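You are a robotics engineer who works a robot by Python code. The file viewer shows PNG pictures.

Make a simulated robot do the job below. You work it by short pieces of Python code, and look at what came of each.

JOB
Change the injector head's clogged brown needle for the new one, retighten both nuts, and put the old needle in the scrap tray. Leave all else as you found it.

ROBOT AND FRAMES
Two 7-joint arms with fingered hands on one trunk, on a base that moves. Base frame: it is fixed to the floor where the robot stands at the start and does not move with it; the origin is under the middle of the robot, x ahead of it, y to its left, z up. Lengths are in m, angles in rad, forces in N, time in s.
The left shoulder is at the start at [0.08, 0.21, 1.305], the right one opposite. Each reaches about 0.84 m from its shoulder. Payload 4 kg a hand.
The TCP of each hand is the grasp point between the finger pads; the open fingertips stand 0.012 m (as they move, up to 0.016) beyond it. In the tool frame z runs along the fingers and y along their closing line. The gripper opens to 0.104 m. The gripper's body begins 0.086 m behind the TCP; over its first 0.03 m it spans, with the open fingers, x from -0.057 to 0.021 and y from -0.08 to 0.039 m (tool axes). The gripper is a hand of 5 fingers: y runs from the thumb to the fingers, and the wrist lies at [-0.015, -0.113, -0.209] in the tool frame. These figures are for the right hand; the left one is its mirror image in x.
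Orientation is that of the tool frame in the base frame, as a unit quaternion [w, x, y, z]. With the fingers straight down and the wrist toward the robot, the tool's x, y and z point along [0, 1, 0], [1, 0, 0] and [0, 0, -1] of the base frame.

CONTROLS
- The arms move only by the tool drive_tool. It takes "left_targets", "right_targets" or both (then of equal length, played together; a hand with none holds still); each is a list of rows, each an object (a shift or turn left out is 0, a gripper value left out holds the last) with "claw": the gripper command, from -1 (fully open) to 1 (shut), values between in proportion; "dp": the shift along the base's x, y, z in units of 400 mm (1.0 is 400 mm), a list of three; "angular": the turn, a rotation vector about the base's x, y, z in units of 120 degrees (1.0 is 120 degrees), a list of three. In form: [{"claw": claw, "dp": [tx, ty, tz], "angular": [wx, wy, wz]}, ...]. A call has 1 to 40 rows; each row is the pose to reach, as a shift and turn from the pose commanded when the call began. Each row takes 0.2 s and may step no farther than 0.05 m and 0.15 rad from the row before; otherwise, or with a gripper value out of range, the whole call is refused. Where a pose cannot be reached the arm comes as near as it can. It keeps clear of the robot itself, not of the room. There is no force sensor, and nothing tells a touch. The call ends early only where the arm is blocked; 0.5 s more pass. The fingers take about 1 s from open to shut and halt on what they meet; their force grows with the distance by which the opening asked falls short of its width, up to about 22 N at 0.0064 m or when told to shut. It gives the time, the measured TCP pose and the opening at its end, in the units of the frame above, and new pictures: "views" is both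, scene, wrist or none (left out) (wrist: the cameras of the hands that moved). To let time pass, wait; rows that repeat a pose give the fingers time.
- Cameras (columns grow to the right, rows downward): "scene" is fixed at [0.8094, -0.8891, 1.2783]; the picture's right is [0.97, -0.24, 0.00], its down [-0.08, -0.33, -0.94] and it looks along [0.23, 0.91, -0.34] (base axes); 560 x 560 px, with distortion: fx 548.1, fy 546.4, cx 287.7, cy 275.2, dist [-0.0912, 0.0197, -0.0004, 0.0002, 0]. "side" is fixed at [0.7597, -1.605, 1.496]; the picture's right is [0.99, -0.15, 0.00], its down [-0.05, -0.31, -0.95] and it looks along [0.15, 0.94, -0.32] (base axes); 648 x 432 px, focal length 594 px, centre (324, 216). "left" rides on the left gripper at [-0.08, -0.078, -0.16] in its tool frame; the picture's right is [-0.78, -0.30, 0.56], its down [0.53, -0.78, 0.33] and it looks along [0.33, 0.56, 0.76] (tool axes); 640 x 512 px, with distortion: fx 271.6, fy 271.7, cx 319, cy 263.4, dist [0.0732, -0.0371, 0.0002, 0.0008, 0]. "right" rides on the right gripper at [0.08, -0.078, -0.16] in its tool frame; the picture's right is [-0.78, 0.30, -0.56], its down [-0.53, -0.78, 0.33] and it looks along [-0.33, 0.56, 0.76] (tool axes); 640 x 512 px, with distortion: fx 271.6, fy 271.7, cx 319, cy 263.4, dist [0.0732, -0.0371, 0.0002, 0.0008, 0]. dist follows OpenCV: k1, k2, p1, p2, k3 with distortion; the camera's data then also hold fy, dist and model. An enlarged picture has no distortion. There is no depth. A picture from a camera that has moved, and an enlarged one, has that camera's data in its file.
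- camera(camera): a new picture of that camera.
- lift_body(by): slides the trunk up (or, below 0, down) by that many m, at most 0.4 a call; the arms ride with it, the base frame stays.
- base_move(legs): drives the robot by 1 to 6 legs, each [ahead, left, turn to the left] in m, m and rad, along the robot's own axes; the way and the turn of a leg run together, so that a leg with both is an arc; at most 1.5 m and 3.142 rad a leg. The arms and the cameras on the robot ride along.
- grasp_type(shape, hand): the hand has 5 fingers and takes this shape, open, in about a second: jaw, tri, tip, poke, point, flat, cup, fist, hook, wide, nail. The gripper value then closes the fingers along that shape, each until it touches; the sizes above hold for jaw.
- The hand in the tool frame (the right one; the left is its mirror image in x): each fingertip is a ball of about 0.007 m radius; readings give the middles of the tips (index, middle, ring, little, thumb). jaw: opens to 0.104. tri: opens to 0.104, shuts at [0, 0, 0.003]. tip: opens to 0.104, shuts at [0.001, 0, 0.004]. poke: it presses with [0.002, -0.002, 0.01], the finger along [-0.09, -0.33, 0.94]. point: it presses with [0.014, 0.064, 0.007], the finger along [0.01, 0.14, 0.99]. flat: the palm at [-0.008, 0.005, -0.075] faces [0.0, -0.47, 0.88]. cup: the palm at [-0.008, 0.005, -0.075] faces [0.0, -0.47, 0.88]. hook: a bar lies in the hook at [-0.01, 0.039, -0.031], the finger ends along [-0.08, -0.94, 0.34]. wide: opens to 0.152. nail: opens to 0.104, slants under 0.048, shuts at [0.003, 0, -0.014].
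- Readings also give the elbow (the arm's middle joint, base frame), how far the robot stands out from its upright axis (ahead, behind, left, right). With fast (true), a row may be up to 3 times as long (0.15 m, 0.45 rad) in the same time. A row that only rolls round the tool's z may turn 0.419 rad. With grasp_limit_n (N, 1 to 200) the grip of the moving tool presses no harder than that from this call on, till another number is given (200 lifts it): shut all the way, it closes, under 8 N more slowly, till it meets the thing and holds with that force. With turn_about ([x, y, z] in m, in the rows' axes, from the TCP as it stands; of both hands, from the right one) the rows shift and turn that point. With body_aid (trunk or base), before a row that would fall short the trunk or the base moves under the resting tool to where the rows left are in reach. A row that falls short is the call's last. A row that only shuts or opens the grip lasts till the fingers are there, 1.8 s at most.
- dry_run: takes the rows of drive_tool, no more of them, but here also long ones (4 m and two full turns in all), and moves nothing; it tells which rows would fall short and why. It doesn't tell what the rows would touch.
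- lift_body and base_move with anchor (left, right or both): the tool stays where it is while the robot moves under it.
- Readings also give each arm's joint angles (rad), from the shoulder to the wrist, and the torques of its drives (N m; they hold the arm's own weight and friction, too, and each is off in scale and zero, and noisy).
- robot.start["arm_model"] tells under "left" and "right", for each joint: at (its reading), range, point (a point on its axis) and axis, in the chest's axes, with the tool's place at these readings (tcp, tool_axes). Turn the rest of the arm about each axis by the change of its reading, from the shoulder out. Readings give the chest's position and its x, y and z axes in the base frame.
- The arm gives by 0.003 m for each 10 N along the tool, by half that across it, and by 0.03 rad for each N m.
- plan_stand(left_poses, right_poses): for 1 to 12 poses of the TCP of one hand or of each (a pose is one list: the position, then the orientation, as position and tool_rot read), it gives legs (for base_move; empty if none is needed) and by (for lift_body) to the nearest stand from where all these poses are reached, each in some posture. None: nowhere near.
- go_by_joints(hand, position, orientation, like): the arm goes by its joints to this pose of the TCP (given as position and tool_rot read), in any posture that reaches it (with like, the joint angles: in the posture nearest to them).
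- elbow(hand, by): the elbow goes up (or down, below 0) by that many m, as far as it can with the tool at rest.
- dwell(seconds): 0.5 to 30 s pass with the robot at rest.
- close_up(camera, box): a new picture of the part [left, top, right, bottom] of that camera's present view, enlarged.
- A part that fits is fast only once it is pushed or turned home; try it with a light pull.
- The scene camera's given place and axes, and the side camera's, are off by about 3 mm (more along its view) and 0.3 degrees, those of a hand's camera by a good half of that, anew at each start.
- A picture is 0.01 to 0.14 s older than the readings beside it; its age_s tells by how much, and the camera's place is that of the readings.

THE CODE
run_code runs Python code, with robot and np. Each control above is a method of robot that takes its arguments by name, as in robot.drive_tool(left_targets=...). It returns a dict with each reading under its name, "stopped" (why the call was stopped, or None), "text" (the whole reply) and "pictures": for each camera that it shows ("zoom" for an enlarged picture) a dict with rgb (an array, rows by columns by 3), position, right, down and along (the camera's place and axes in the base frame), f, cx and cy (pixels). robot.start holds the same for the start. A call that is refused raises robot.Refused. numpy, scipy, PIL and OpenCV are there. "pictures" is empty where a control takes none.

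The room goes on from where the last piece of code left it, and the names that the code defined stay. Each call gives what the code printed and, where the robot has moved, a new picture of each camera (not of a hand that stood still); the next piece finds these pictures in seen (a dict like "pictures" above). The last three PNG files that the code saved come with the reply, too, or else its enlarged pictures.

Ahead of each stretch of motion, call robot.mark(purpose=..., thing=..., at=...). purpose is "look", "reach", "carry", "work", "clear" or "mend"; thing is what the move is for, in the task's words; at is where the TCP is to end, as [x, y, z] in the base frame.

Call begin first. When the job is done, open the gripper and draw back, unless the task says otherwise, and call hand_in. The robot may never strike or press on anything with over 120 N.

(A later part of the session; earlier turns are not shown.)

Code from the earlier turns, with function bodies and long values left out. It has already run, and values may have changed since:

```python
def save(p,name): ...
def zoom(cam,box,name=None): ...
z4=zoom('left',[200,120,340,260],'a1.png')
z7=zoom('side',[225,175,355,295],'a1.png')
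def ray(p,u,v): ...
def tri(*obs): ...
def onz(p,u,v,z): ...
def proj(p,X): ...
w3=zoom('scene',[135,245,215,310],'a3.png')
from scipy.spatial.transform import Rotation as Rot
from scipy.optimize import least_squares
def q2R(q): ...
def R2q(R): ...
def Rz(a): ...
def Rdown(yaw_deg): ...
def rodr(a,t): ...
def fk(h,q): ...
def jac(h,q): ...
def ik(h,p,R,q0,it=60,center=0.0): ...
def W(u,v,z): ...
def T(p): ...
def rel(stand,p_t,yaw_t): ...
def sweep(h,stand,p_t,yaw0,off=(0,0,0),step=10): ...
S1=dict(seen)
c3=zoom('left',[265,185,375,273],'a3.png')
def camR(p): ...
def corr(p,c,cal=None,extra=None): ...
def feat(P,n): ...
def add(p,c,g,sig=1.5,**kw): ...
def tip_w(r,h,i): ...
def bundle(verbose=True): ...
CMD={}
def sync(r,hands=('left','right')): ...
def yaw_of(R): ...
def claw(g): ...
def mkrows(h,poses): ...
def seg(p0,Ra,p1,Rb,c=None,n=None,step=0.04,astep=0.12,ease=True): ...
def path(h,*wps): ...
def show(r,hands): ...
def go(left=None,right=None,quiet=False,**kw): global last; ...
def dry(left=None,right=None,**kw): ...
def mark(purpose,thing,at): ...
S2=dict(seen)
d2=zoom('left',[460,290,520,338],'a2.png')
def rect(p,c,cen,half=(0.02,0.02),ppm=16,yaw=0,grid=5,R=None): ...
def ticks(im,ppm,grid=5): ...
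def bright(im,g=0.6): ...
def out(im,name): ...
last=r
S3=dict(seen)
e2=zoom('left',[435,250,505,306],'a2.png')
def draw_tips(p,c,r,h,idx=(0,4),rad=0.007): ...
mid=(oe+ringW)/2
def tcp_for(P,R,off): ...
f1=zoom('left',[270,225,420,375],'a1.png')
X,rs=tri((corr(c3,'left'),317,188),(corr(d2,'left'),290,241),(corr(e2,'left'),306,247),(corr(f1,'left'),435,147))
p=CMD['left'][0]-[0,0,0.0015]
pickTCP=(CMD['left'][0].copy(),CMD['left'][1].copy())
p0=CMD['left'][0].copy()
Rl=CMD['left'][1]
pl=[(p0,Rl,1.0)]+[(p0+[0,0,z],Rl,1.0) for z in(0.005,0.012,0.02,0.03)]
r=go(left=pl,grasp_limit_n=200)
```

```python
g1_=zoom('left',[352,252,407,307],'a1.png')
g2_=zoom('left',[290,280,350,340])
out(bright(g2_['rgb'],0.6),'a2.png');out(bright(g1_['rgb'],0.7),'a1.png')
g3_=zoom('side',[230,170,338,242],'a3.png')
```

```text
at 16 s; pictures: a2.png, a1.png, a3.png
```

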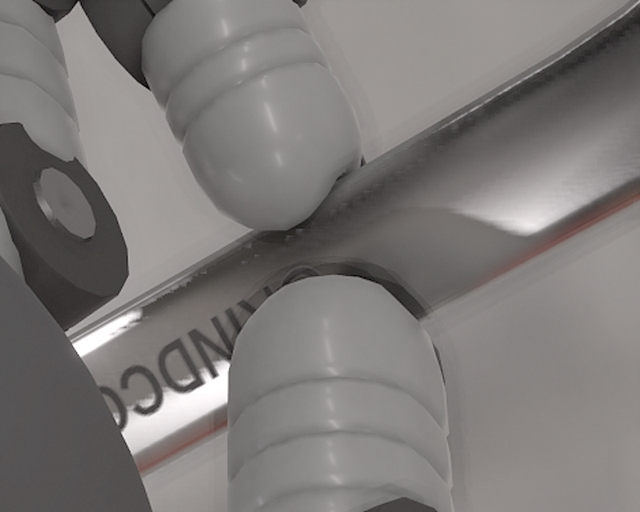

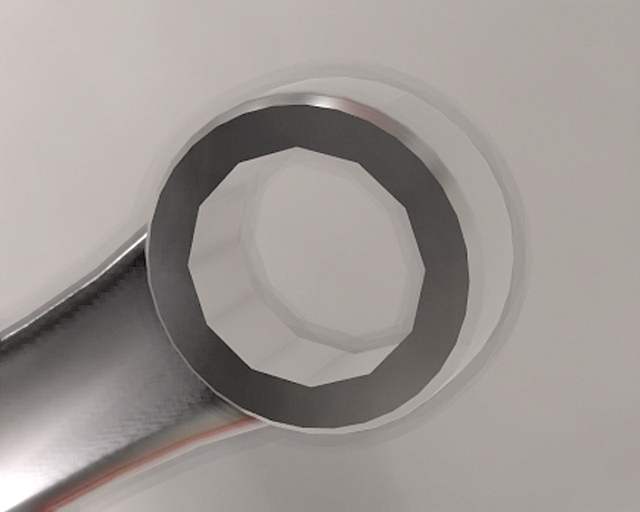

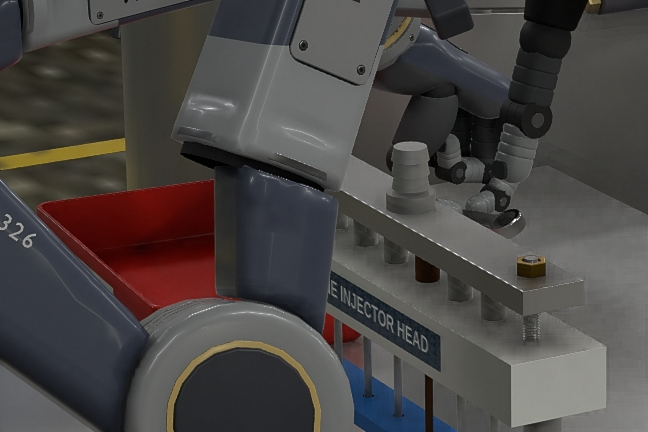

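```python
# ring geometry from the picture on the table
q=corr(e2,'left');ztop=0.8118
vs=[(303,163),(353,171),(391,200),(405,244),(393,288),(357,321),(305,331),(254,321),(219,292),(209,249),(221,205),(256,174)]
Pw=np.array([onz(q,u,v,ztop) for u,v in vs]);cen=Pw.mean(0);print(cen,np.linalg.norm(Pw-cen,axis=1)*1e3,np.degrees(np.arctan2(*(Pw-cen)[:,1::-1].T)).round(1))
# height: bottom vertex under the first one
for hh in(0.008,0.009,0.010,0.011): print(hh,proj(q,Pw[0]-[0,0,hh]))
vs2=[(297,147),(357,162),(405,208),(425,270),(413,330),(371,374),(310,387),(250,371),(207,324),(189,264),(200,206),(239,162)]
Rt=q2R(last['left_tool_rot']);pt=np.array(last['left_position'])
q2=corr(g1_,'left');rr_=np.linalg.norm(Pw-cen,axis=1).mean()
def model(x,hh=0.0095):
    Rm=Rt@Rot.from_rotvec(x[3:6]).as_matrix();c=pt+Rt@x[:3]
    a=np.radians(90+30*np.arange(12))
    top=[c+Rm@np.array([rr_*np.cos(t),rr_*np.sin(t),0]) for t in a]
    bot=[c+Rm@np.array([rr_*np.cos(t),rr_*np.sin(t),hh]) for t in a]
    return top,bot
def res(x):
    top,bot=model(x)
    return np.r_[np.concatenate([proj(q2,P)-v for P,v in zip(top,vs2)]),proj(q2,bot[6])-(355,353),proj(q2,bot[7])-(297,338)]
s=least_squares(res,[-0.05,0,-0.012,-0.6,0,0]);print(s.x[:3],Rot.from_rotvec(s.x[3:]).as_matrix(),np.degrees(s.x[3:]),np.abs(s.fun).max())
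```

```text
[1.0554 0.4293 0.8118] [7.4669 7.559  7.5678 7.439  7.5234 7.6412 7.4591 7.6232 7.6737 7.3562
 7.5053 7.5734] [   4.8  -25.   -54.6  -85.5 -115.8 -145.5 -175.8  153.9  125.5   95.1
   63.2   33.5]
0.008 [316.362  191.7617]
0.009 [317.9811 195.2466]
0.01 [319.5891 198.7078]
0.011 [321.1862 202.1456]
[-0.0492 -0.0119 -0.0217] [[ 0.8462 -0.5061 -0.1667]
 [ 0.5241  0.7343  0.4314]
 [-0.0959 -0.4524  0.8866]] [-27.8371  -2.2317  32.4503] 2.1901381133937434
at 16 s; pictures: none, as the robot has not moved
```

```python
Rl=CMD['left'][1];p0=pickTCP[0]+[0,0,0.0045]
mark('mend','spanner',p0)
pl=path('left',(p0,None,1.0,dict(n=4)))+[(p0,Rl,claw(0.03))]+[(p0+[0,0,0.012],Rl,claw(0.035)),(p0+[0,0,0.032],Rl,claw(0.04))]
r=go(left=pl,grasp_limit_n=8)
r=robot.grasp_type(shape='tri',hand='left');last=r;print(r['left_fingertips'],r['left_finger_gap'])
h1=zoom('left',[280,225,450,400],'a1.png')
```

```text
left t 18.3 pos [1.0271 0.4711 0.8263] err mm [-0.9058  0.1305 -0.7   ] rot err deg [-0.2   0.36  0.21] yaw 34.2 gap 0.041
   q [0.175, 1.014, -0.005, 0.644, -0.054, -1.016, 0.098] tq [0.16, 16.4, -0.09, 6.6, -0.03, 0.82, -0.01] stopped None
[[-0.0077, 0.057, 0.0045], [0.01, 0.0556, 0.0042], [0.0253, -0.0082, -0.0557], [0.0362, -0.0083, -0.063], [-0.0013, -0.0595, 0.0028]] 0.0956
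at 19 s; pictures: scene, left, side, a1.png
```

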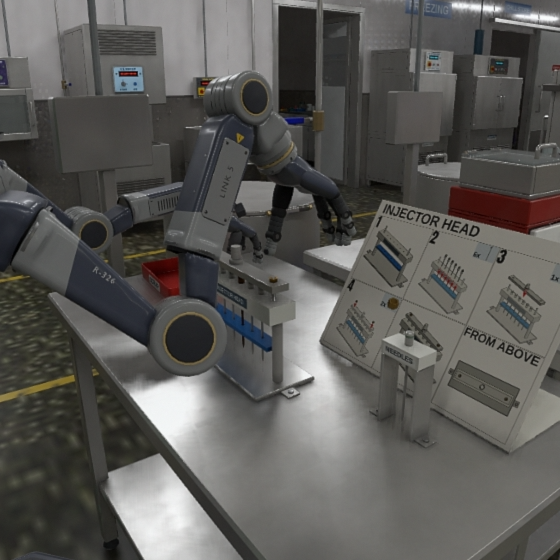

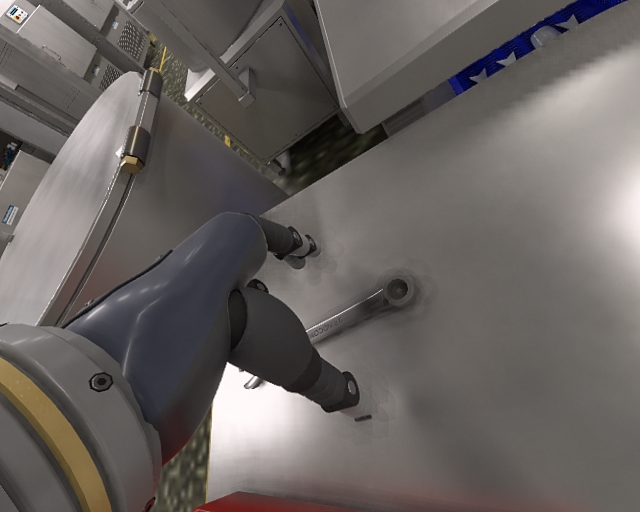

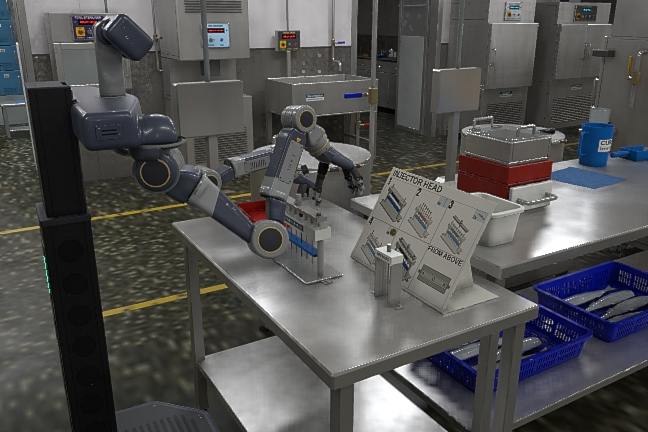

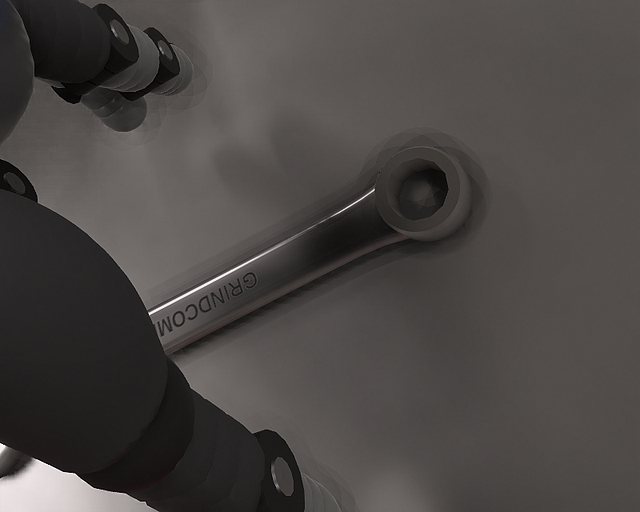

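```python
out(ticks(bright(rect(h1,'left',np.array([mid[0],mid[1],0.8065]),(0.095,0.03),5,yaw=-54),1.0),5,10),'a3.png')
print(onz(corr(h1,'left'),416,190,0.8112))
```

```text
[1.0503 0.4266 0.8112]
at 19 s; pictures: a3.png
```

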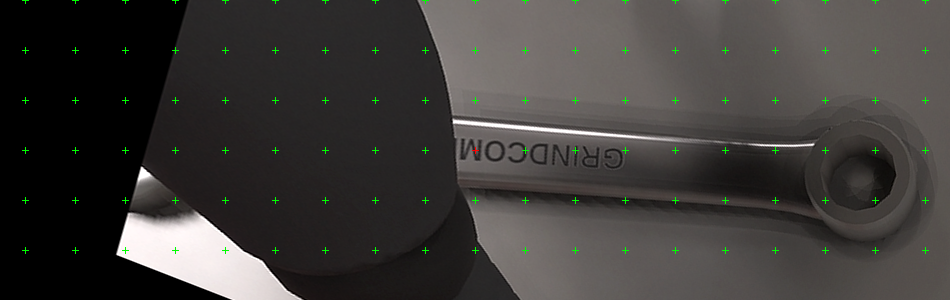

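```python
G=np.array([mid[0],mid[1],0])+Rz(np.radians(-54))@np.array([0.028,-0.0022,0]);Rg=Rdown(31.7)
off=np.array([0.0,-0.0005,0.004])
g2=tcp_for([G[0],G[1],0.813],Rg,off)
mark('mend','spanner',g2)
pl=path('left',(g2+[0,0,0.008],Rg,claw(0.024),dict(n=3)),(g2,Rg,claw(0.024),dict(n=2)))
r=go(left=pl);print(r['left_fingertips'],[tip_w(r,'left',i) for i in(0,1,4)])
h2=zoom('left',[270,225,420,375],'a1.png')
```

```text
left t 20.8 pos [1.025  0.4685 0.8164] err mm [-0.4765 -0.7321 -0.6   ] rot err deg [-0.24  0.27  0.15] yaw 31.8 gap 0.0288
   q [0.182, 0.995, 0.0, 0.646, -0.024, -0.998, 0.042] tq [0.1, 16.03, -0.16, 6.8, -0.04, 0.89, 0.03] stopped None
[[-0.0093, 0.0195, 0.0038], [0.0094, 0.0188, 0.0043], [0.0253, -0.0082, -0.0557], [0.0362, -0.0083, -0.063], [0.0, -0.0224, 0.0025]] [array([1.0465, 0.4709, 0.8125]), array([1.036 , 0.4864, 0.812 ]), array([1.006 , 0.4567, 0.814 ])]
at 21 s; pictures: scene, left, side, a1.png
```

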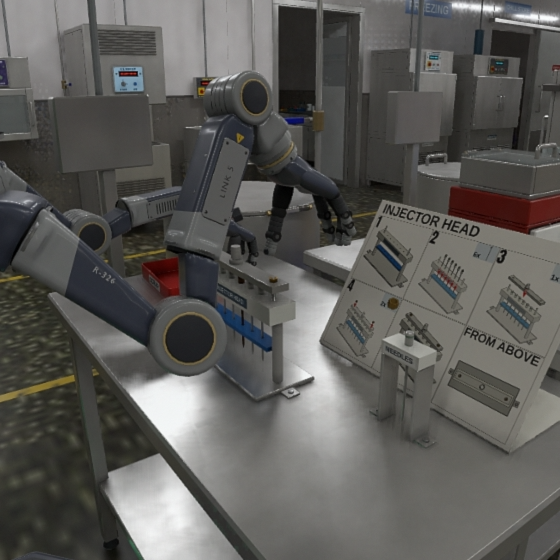

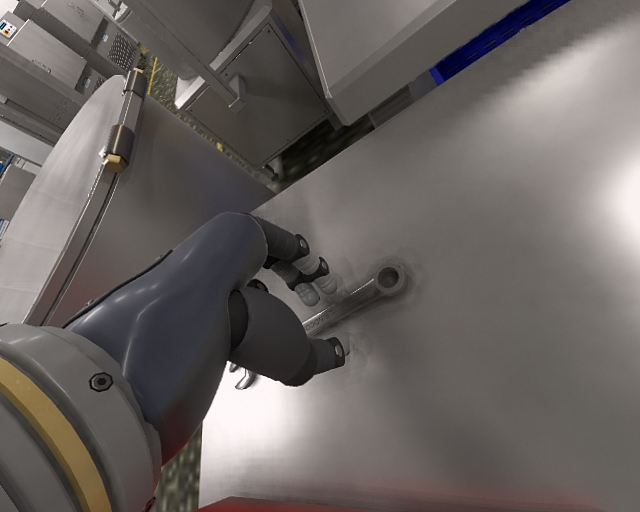

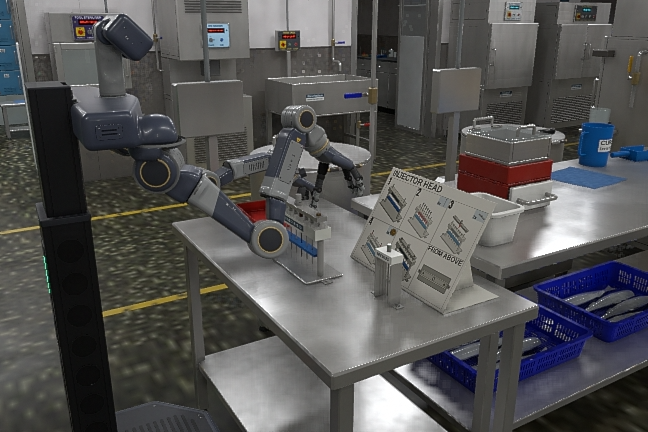

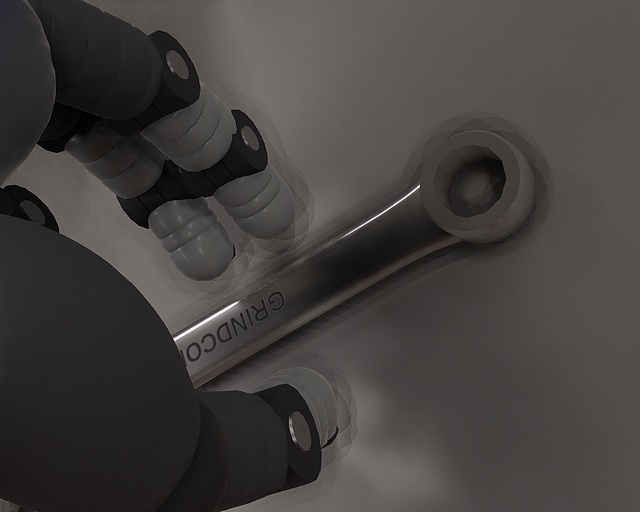

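```python
def Rx(a): return Rot.from_rotvec([np.radians(a),0,0]).as_matrix()
def Ry(a): return Rot.from_rotvec([0,np.radians(a),0]).as_matrix()
Rg2=Rg@Rx(-2.0)
g3=tcp_for([G[0],G[1],0.8055],Rg2,np.array([0,-0.0013,0.0035]))
mark('mend','spanner',g3)
pl=path('left',(g3,Rg2,claw(0.024),dict(n=2)))+[(g3,Rg2,1.0)]
r=go(left=pl,grasp_limit_n=10);print(r['left_fingertips'],[tip_w(r,'left',i) for i in(0,1,4)])
h3=zoom('left',[270,225,420,375],'a1.png')
```

```text
left t 22.9 pos [1.0262 0.4694 0.8131] err mm [ 0.1475 -0.1879  4.0568] rot err deg [-0.2   0.17  0.14] yaw 31.8 gap 0.006
   q [0.182, 0.962, -0.002, 0.675, -0.024, -0.958, 0.044] tq [0.08, 13.09, -0.15, 5.09, -0.11, 0.7, 0.0] stopped None
[[-0.0089, 0.0082, 0.0033], [0.009, 0.009, 0.0034], [0.025, -0.0066, -0.0559], [0.0362, -0.0083, -0.063], [-0.0005, -0.0119, 0.0031]] [array([1.0379, 0.4662, 0.8101]), array([1.0292, 0.4818, 0.81  ]), array([1.0164, 0.4627, 0.8096])]
at 23 s; pictures: scene, left, side, a1.png
```

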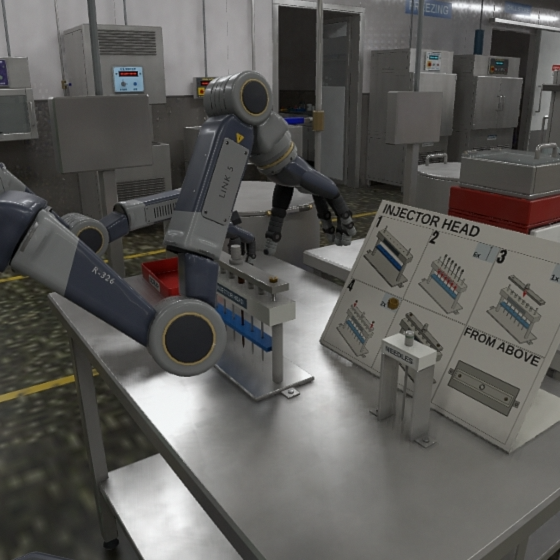

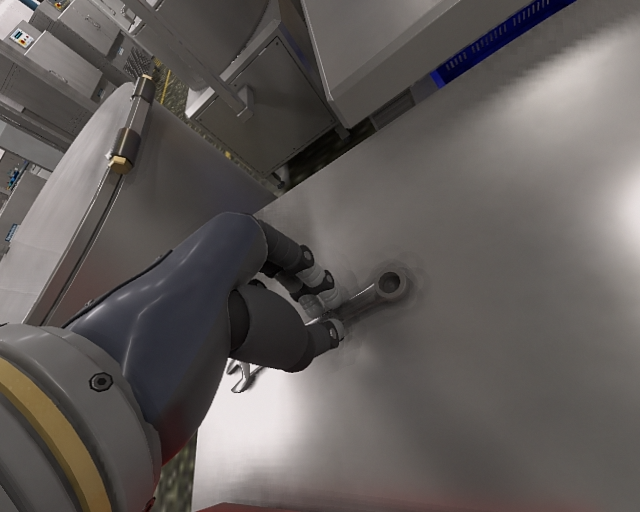

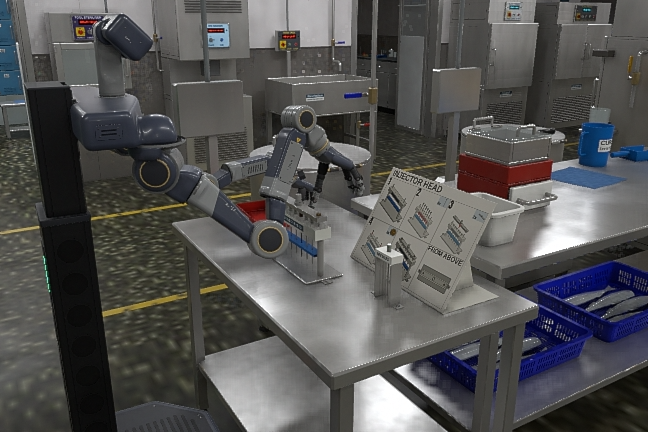

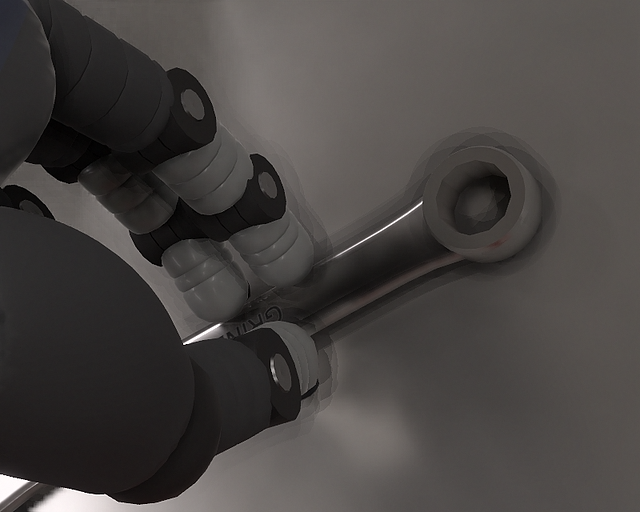

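```python
mark('mend','spanner',g3)
r=go(left=[(g3,Rg2,claw(0.022))]);print(r['left_fingertips'],[tip_w(r,'left',i) for i in(0,1,4)])
r=go(left=[(g3,Rg2,1.0)],grasp_limit_n=7);print(r['left_fingertips'],[tip_w(r,'left',i) for i in(0,1,4)])
h3=zoom('left',[270,225,420,375],'a1.png')
```

```text
left t 24.3 pos [1.0267 0.4699 0.8129] err mm [0.6475 0.3121 3.8568] rot err deg [-0.1   0.12  0.25] yaw 31.9 gap 0.0249
   q [0.182, 0.962, -0.002, 0.675, -0.024, -0.956, 0.044] tq [-0.05, 13.47, -0.17, 4.57, -0.05, 0.17, -0.04] stopped None
[[-0.0091, 0.0176, 0.0032], [0.0089, 0.0181, 0.0026], [0.0247, -0.0067, -0.0548], [0.0362, -0.0083, -0.063], [0.0, -0.0208, 0.0031]] [array([1.0465, 0.4715, 0.8103]), array([1.0374, 0.4871, 0.8109]), array([1.0091, 0.459 , 0.8091])]
left t 26.0 pos [1.0264 0.4695 0.8132] err mm [ 0.3475 -0.0879  4.1568] rot err deg [0.   0.06 0.15] yaw 31.8 gap 0.0063
   q [0.182, 0.96, -0.002, 0.677, -0.026, -0.956, 0.044] tq [0.13, 12.87, -0.16, 4.94, -0.09, 0.48, -0.01] stopped None
[[-0.0085, 0.0071, 0.0045], [0.008, 0.0065, 0.002], [0.0256, -0.0081, -0.0588], [0.036, -0.0077, -0.0656], [-0.0005, -0.0127, 0.0034]] [array([1.037 , 0.4661, 0.8089]), array([1.0278, 0.4798, 0.8114]), array([1.016 , 0.4624, 0.8094])]
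at 26 s; pictures: scene, side, a1.png
```

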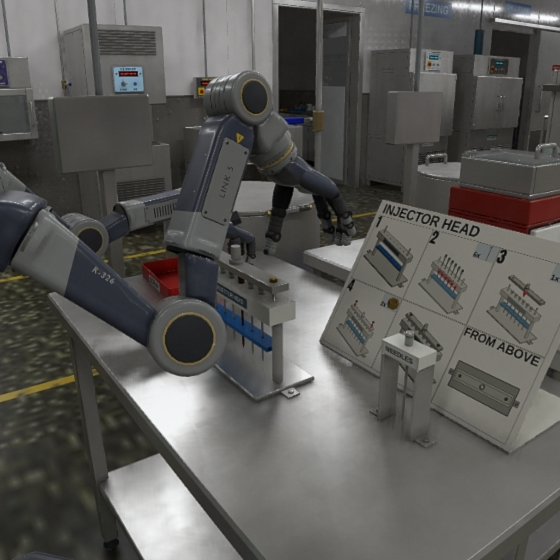

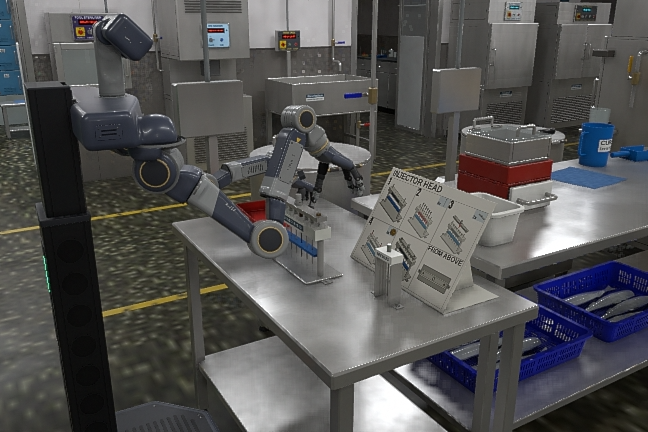

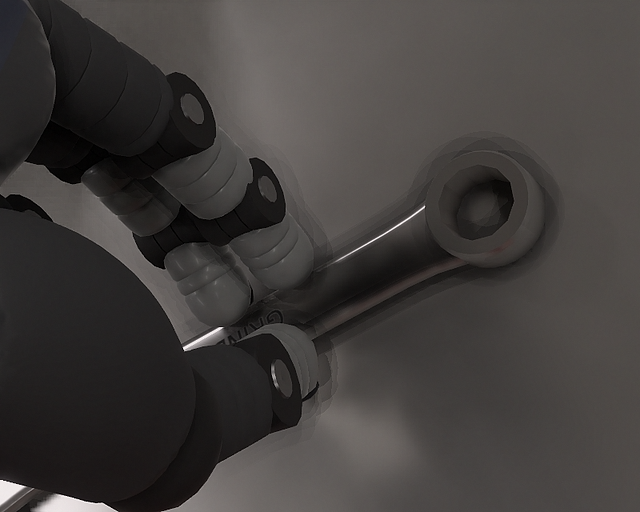

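```python
print(tri((corr(w3,'scene'),243,354),(corr(z4,'left'),398,262),(corr(S1['left'],'left'),389,307),(corr(z7,'side'),204,167)))
print(tri((corr(c3,'left'),527,333),(corr(z4,'left'),325,192),(corr(S2['left'],'left'),622,450)))
print(tri((corr(w3,'scene'),362,130),(corr(S2['left'],'left'),368,438),(corr(S3['left'],'left'),295,462)))
cT=W(0.935,0.05,0.84)
out(ticks(rect(S1['left'],'left',cT,(0.12,0.15),2,yaw=21.5),2,20),'a1.png')
out(ticks(rect(S2['left'],'left',cT,(0.12,0.15),2,yaw=21.5),2,20),'a2.png')
out(ticks(bright(rect(h3,'left',np.array([mid[0],mid[1],0.8065]),(0.095,0.03),5,yaw=-54),1.0),5,10),'a3.png')
```

```text
(array([0.8277, 0.2949, 0.8413]), [2.4, 4.0, 7.4, 3.4])
(array([0.9512, 0.3345, 0.8366]), [3.3, 1.9, 4.7])
(array([0.8881, 0.5366, 0.8385]), [3.9, 0.1, 4.0])
at 26 s; pictures: a1.png, a2.png, a3.png
```

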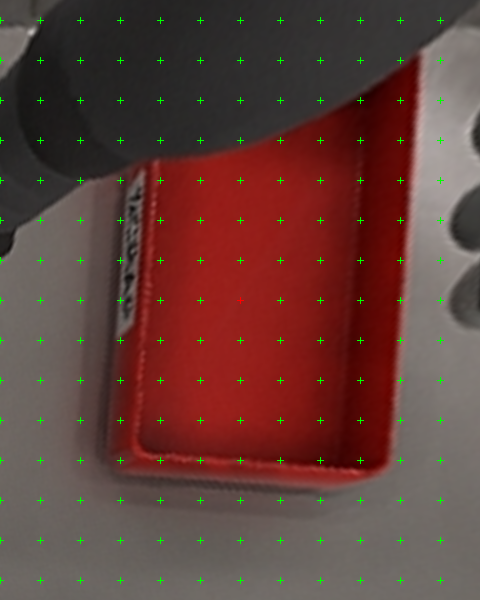

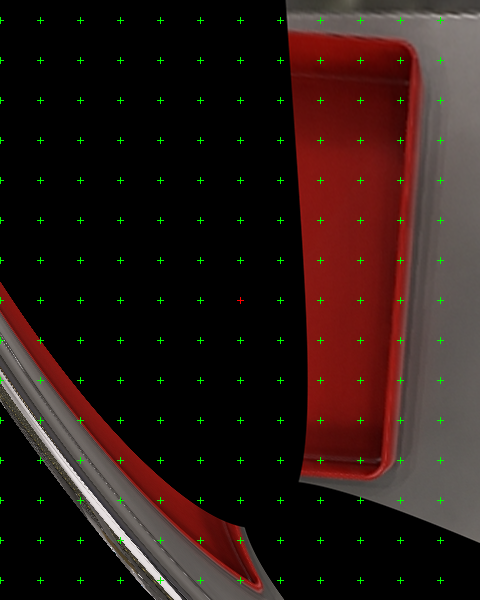

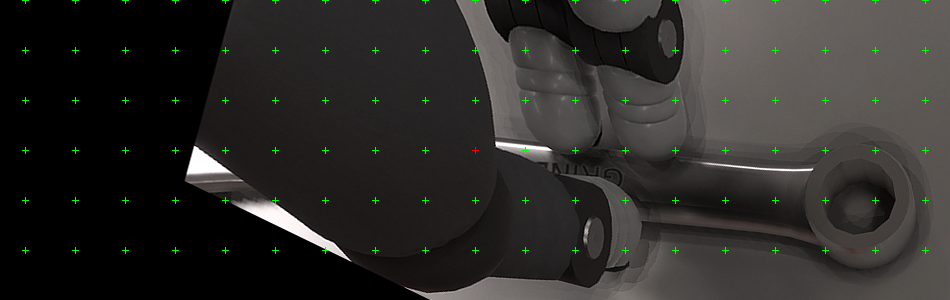

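```python
G=np.array([mid[0],mid[1],0])+Rz(np.radians(-54))@np.array([0.0,-0.0042,0]);Rg=Rdown(30.8)@Rx(-2.5)
g1=np.array([G[0],G[1],0.826])
mark('mend','spanner',g1)
r=go(left=[(g3,Rg2,claw(0.035))]+seg(g3,Rg2,g3+[0,0,0.008],Rg2,None,n=1)+seg(g3+[0,0,0.008],Rg2,g1,Rg,None,n=2))
r=robot.grasp_type(shape='nail',hand='left');last=r
h4=zoom('left',[280,225,470,400],'a1.png')
out(ticks(bright(rect(h4,'left',np.array([mid[0],mid[1],0.8065]),(0.095,0.03),5,yaw=-54),1.0),5,10),'a3.png')
```

```text
left t 28.1 pos [1.0053 0.4903 0.8246] err mm [-1.6751 -0.1463 -1.4   ] rot err deg [0.06 0.33 0.13] yaw 30.9 gap 0.0354
   q [0.234, 0.932, 0.012, 0.77, 0.023, -1.016, -0.052] tq [0.54, 15.22, 0.1, 6.44, 0.11, 0.97, -0.01] stopped None
at 29 s; pictures: scene, left, side, a1.png, a3.png
```

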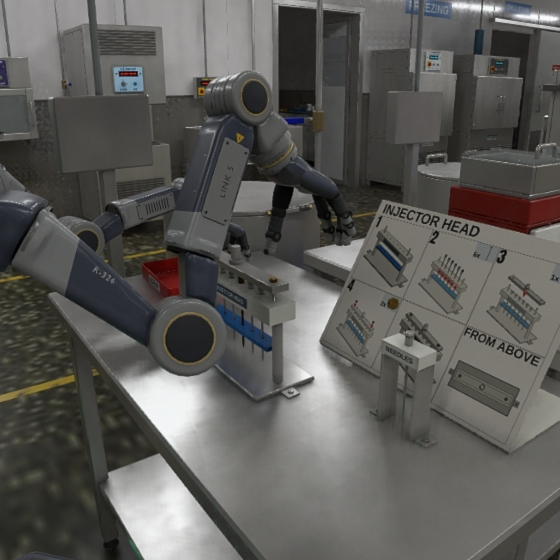

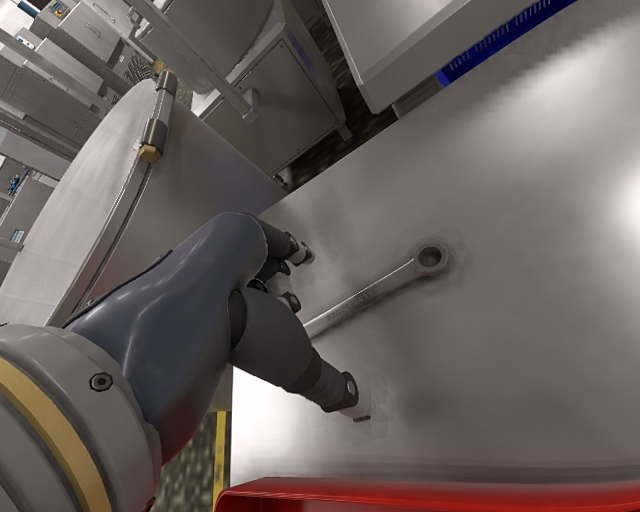

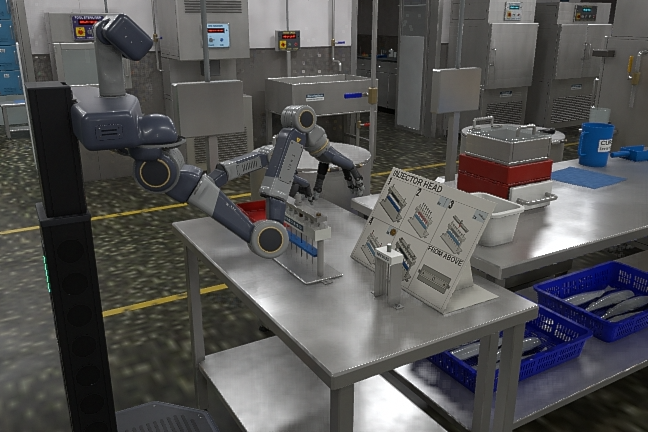

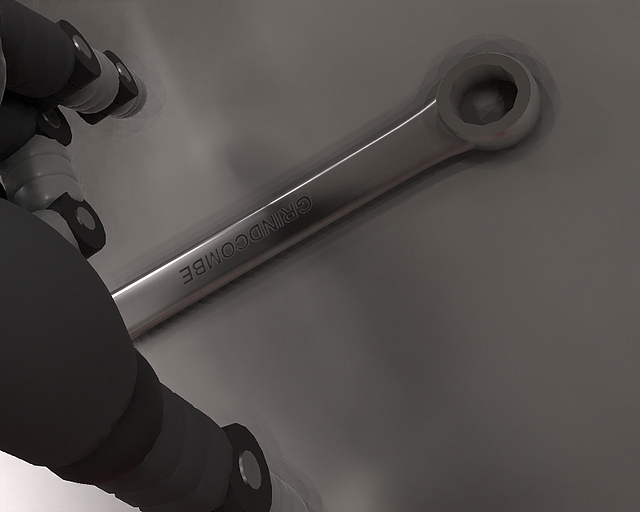

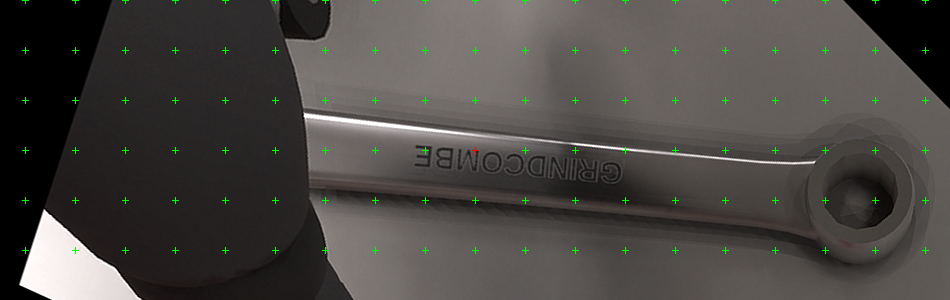

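```python
G=np.array([mid[0],mid[1],0])+Rz(np.radians(-54))@np.array([-0.001,-0.0026,0]);Rg=Rdown(30.6)@Rx(-2.5)
offN=np.array([-0.0025,-0.001,-0.014])
g2=tcp_for([G[0],G[1],0.8040],Rg,offN)
mark('mend','spanner',g2)
pl=path('left',(g2+[0,0,0.024],Rg,claw(0.025),dict(n=3)),(g2,Rg,claw(0.025),dict(n=4)))
r=go(left=pl);print(r['left_fingertips'],[tip_w(r,'left',i) for i in(0,4)])
h5=zoom('left',[270,225,420,375],'a2.png')
r=go(left=[(g2,Rg,1.0)],grasp_limit_n=5);print(r['left_fingertips'],[tip_w(r,'left',i) for i in(0,4)])
h6=zoom('left',[270,225,420,375],'a1.png')
```

```text
left t 31.1 pos [1.0063 0.4949 0.7917] err mm [-1.4946 -0.267   1.6431] rot err deg [-0.14  0.44  0.32] yaw 30.9 gap 0.0241
   q [0.239, 0.93, 0.016, 0.661, 0.028, -0.906, -0.065] tq [-0.12, 14.52, -0.16, 5.37, 0.02, 0.89, 0.04] stopped None
[[-0.0031, 0.0156, -0.0154], [0.0086, -0.004, -0.0505], [0.0248, -0.0067, -0.0578], [0.0359, -0.0089, -0.0641], [-0.0018, -0.02, -0.0158]] [array([1.0208, 0.4999, 0.8076]), array([0.9896, 0.4828, 0.8068])]
left t 32.0 pos [1.0057 0.4962 0.793 ] err mm [-2.0946  1.033   2.9431] rot err deg [0.06 0.33 0.33] yaw 30.9 gap 0.0109
   q [0.239, 0.93, 0.016, 0.661, 0.028, -0.904, -0.063] tq [-0.02, 13.37, -0.14, 5.05, 0.01, 0.53, -0.02] stopped None
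[[-0.0029, 0.0098, -0.0141], [0.0095, -0.0048, -0.0469], [0.0249, -0.0067, -0.0551], [0.0365, -0.0087, -0.0623], [-0.0023, -0.0147, -0.0151]] [array([1.0151, 0.4984, 0.8075]), array([0.9938, 0.4863, 0.8075])]
at 32 s; pictures: scene, left, side, a2.png, a1.png
```

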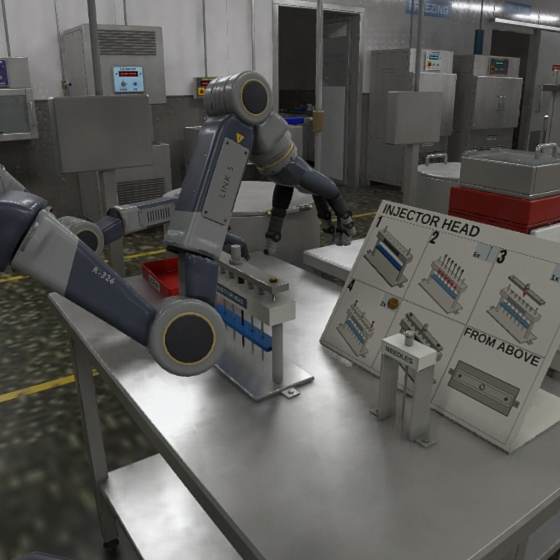

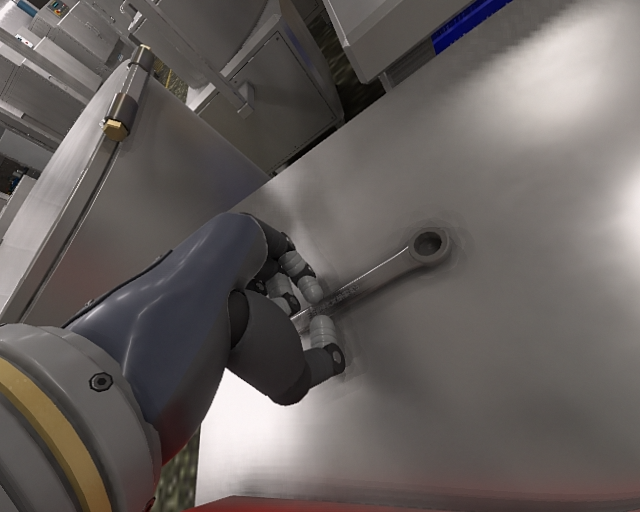

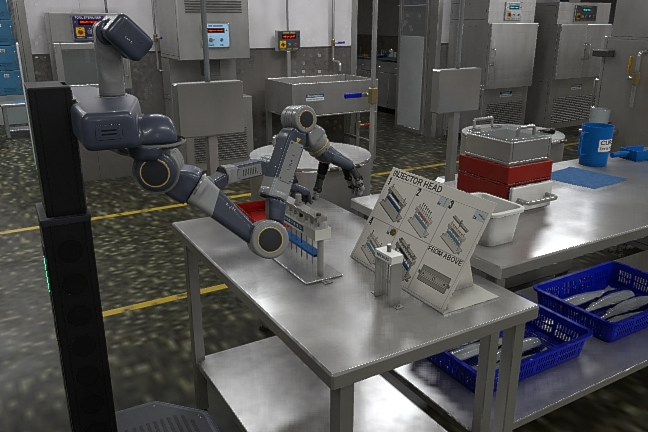

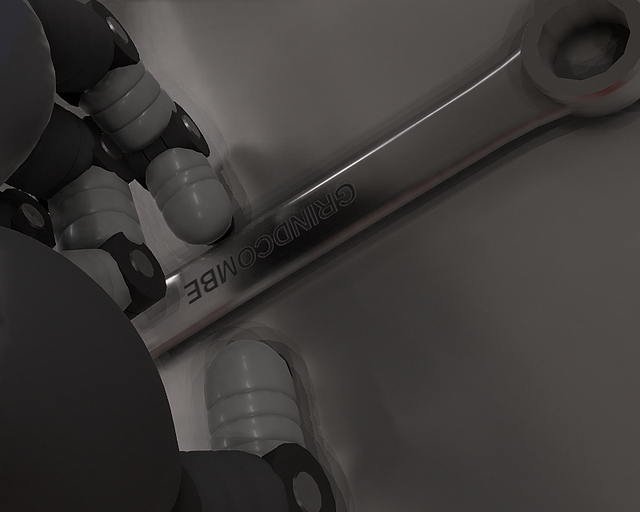

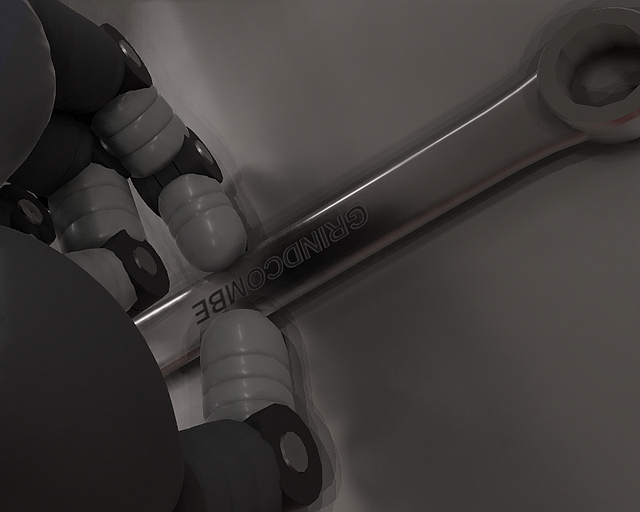

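```python
mark('carry','spanner',g2+[0,0,0.03])
r=go(left=[(g2+[0,0,z],Rg,1.0) for z in(0.006,0.014,0.022,0.03)]);print(r['left_fingertips'])
h7=zoom('left',[270,205,470,365],'a1.png')
h8=zoom('left',[395,215,465,271],'a2.png')
```

```text
left t 33.2 pos [1.0077 0.4957 0.8194] err mm [-0.0946  0.533  -0.6569] rot err deg [-0.04  0.39  0.33] yaw 30.9 gap 0.0066
   q [0.239, 0.949, 0.016, 0.723, 0.024, -0.986, -0.059] tq [0.27, 16.77, -0.06, 6.51, 0.1, 0.92, -0.01] stopped None
[[-0.0039, 0.0082, -0.0142], [0.0088, -0.0025, -0.057], [0.0248, -0.0063, -0.0644], [0.0373, -0.0065, -0.0694], [-0.0032, -0.0138, -0.0147]]
at 33 s; pictures: scene, left, side, a1.png, a2.png
```

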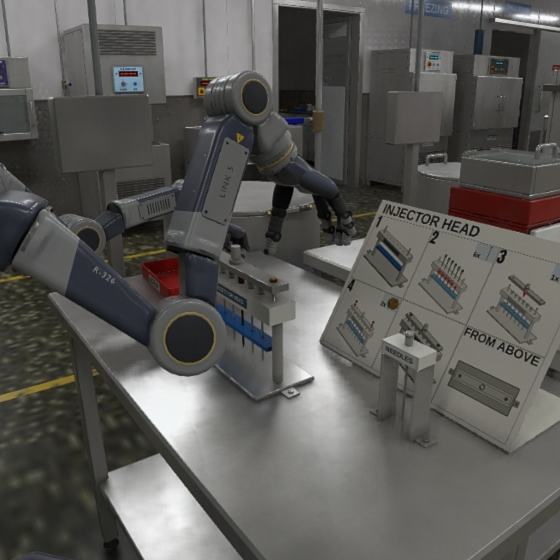

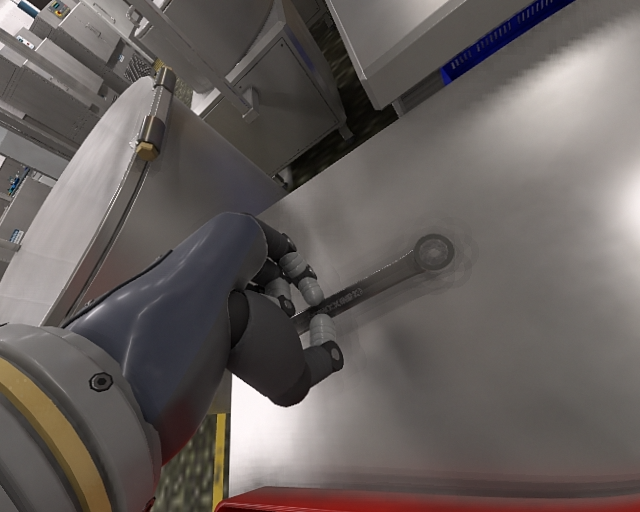

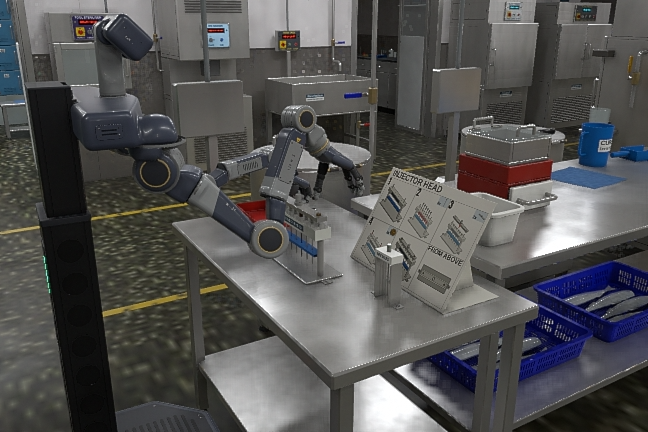

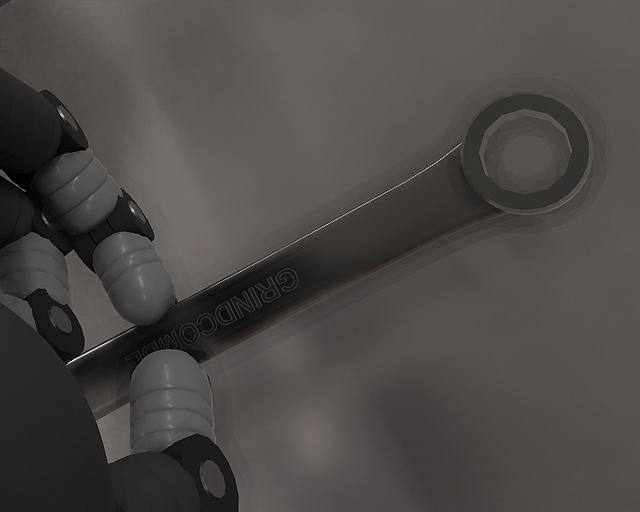

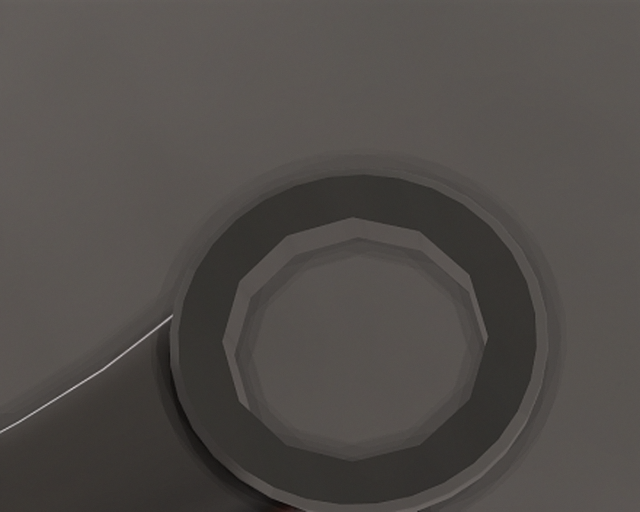

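```python
def fit_ring(pic,r,vs,bots=None,x0=(-0.08,0,-0.012,-0.4,0,0.5),extra=None):
    Rt=q2R(r['left_tool_rot']);pt=np.array(r['left_position']);q2=corr(pic,'left');rr_=0.00753
    def model(x,hh=0.009):
        Rm=Rt@Rot.from_rotvec(x[3:6]).as_matrix();c=pt+Rt@x[:3];a=np.radians(90+30*np.arange(12))
        return [c+Rm@np.array([rr_*np.cos(t),rr_*np.sin(t),0]) for t in a],[c+Rm@np.array([rr_*np.cos(t),rr_*np.sin(t),hh]) for t in a]
    def res(x):
        top,bot=model(x)
        o=[proj(q2,P)-v for P,v in zip(top,vs) if v is not None]+[proj(q2,bot[k])-v for k,v in (bots or {}).items()]
        return np.concatenate(o)
    s=least_squares(res,x0);Rm=Rot.from_rotvec(s.x[3:]).as_matrix()
    k=np.round(np.degrees(np.arctan2(Rm[1,0],Rm[0,0]))/30);Rm=Rm@Rz(np.radians(-30*k))
    print('ring top centre (tool)',s.x[:3],'axis',Rm[:,0],'down',Rm[:,2],'maxres',np.abs(s.fun).max())
    return s.x[:3],Rm
vs=[(353,217),(420,232),(470,276),(488,338),(471,399),(420,445),(353,461),(288,445),(240,401),(222,341),(239,280),(287,235)]
cS,RS=fit_ring(h8,last,vs,{0:(358,238),9:(235,354),11:(296,254)})
```

```text
ring top centre (tool) [-0.0818 -0.0096 -0.015 ] axis [ 0.999   0.0342 -0.0276] down [0.0147 0.332  0.9432] maxres 1.226019413722156
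at 33 s; pictures: none, as the robot has not moved
```

```python
midS=cS+RS@np.array([0.078,0,0.0045])+np.array([0,0.001,0.002])
RSw=Rdown(-72.5);Rt2=RSw@RS.T
Pm=W(0.952,0.05,0.858);t2=tcp_for(Pm,Rt2,midS)
print(t2,midS)
p0,Ra=CMD['left']
up=p0+[0,0,0.045]
a=seg(p0,Ra,up,Ra,1.0,n=3,ease=False)
b=seg(up,Ra,t2,Rt2,1.0,n=20)
b=[(p+np.array([0,0,0.02*np.sin(np.pi*(i+1)/20)]),R,c) for i,(p,R,c) in enumerate(b)]
pl=a+b
print(dry(left=pl))
```

```text
[0.871  0.3962 0.8462] [-0.0038 -0.0044 -0.0109]
every row is in reach
left fingertips at the last pose, as now bent (base frame): [[0.871, 0.384, 0.858], [0.885, 0.385, 0.902], [0.9, 0.391, 0.909], [0.911, 0.394, 0.914], [0.865, 0.403, 0.866]]
at 33 s; pictures: scene, side
```

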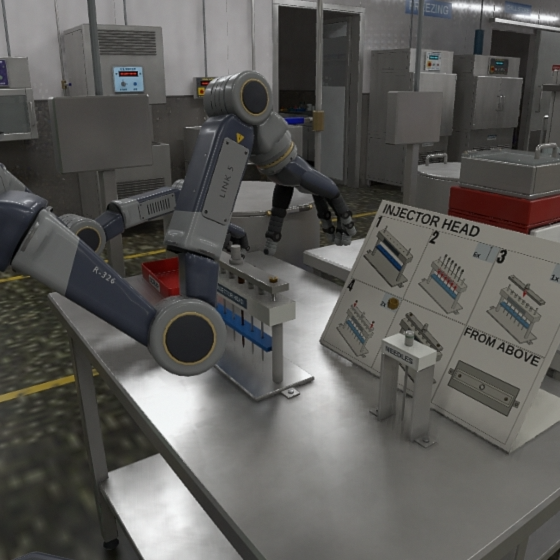

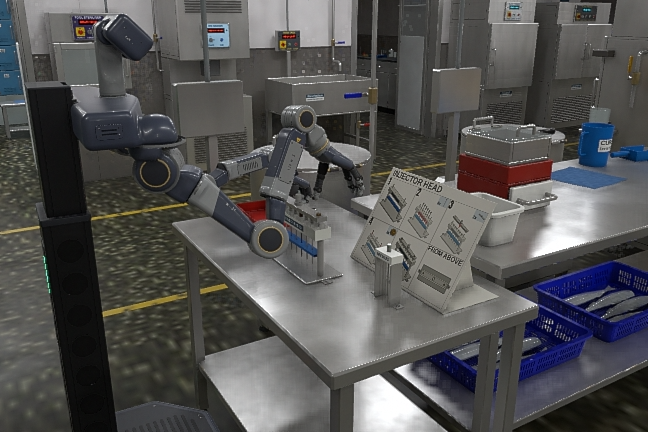

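```python
st=(0.3882,-0.2319,19.37-21.5,1.167)
mark('carry','spanner',t2)
r=go(left=pl);print(r['left_fingertips'])
for zc in(1.30,1.32,1.34):
    Rb=Rz(np.radians(19.37));pp=Rb.T@(t2-[0,0,0.016]-np.array([0.4498,-0.0713,zc]))
    print(zc,ik('left',pp,Rb.T@Rt2,r['left_joint angles']))
i1=zoom('left',[200,190,480,420],'a1.png')
```

```text
left t 38.2 pos [0.8708 0.3969 0.847 ] err mm [-0.2262  0.7476  0.7831] rot err deg [ 0.13  0.15 -0.2 ] yaw -70.7 gap 0.0066
   q [0.363, 0.939, -0.239, 0.956, 0.52, -1.92, -1.621] tq [0.05, 15.23, 1.15, 5.02, 0.48, 0.0, -0.01] stopped None
[[-0.004, 0.0103, -0.0135], [0.0088, -0.0025, -0.057], [0.0251, -0.0048, -0.0643], [0.0364, -0.0065, -0.0694], [-0.0023, -0.0136, -0.0146]]
1.3 (array([ 0.3396,  0.8463, -0.2614,  0.5969,  0.4964, -1.5063, -1.7826]), np.float64(1.4189508995186988e-06))
1.32 (array([ 0.3285,  0.8562, -0.2595,  0.5114,  0.5009, -1.4377, -1.8114]), np.float64(6.082908994273384e-06))
1.34 (array([ 0.3137,  0.8765, -0.2552,  0.4061,  0.5089, -1.3617, -1.8454]), np.float64(9.746896458356738e-07))
at 38 s; pictures: scene, left, side, a1.png
```

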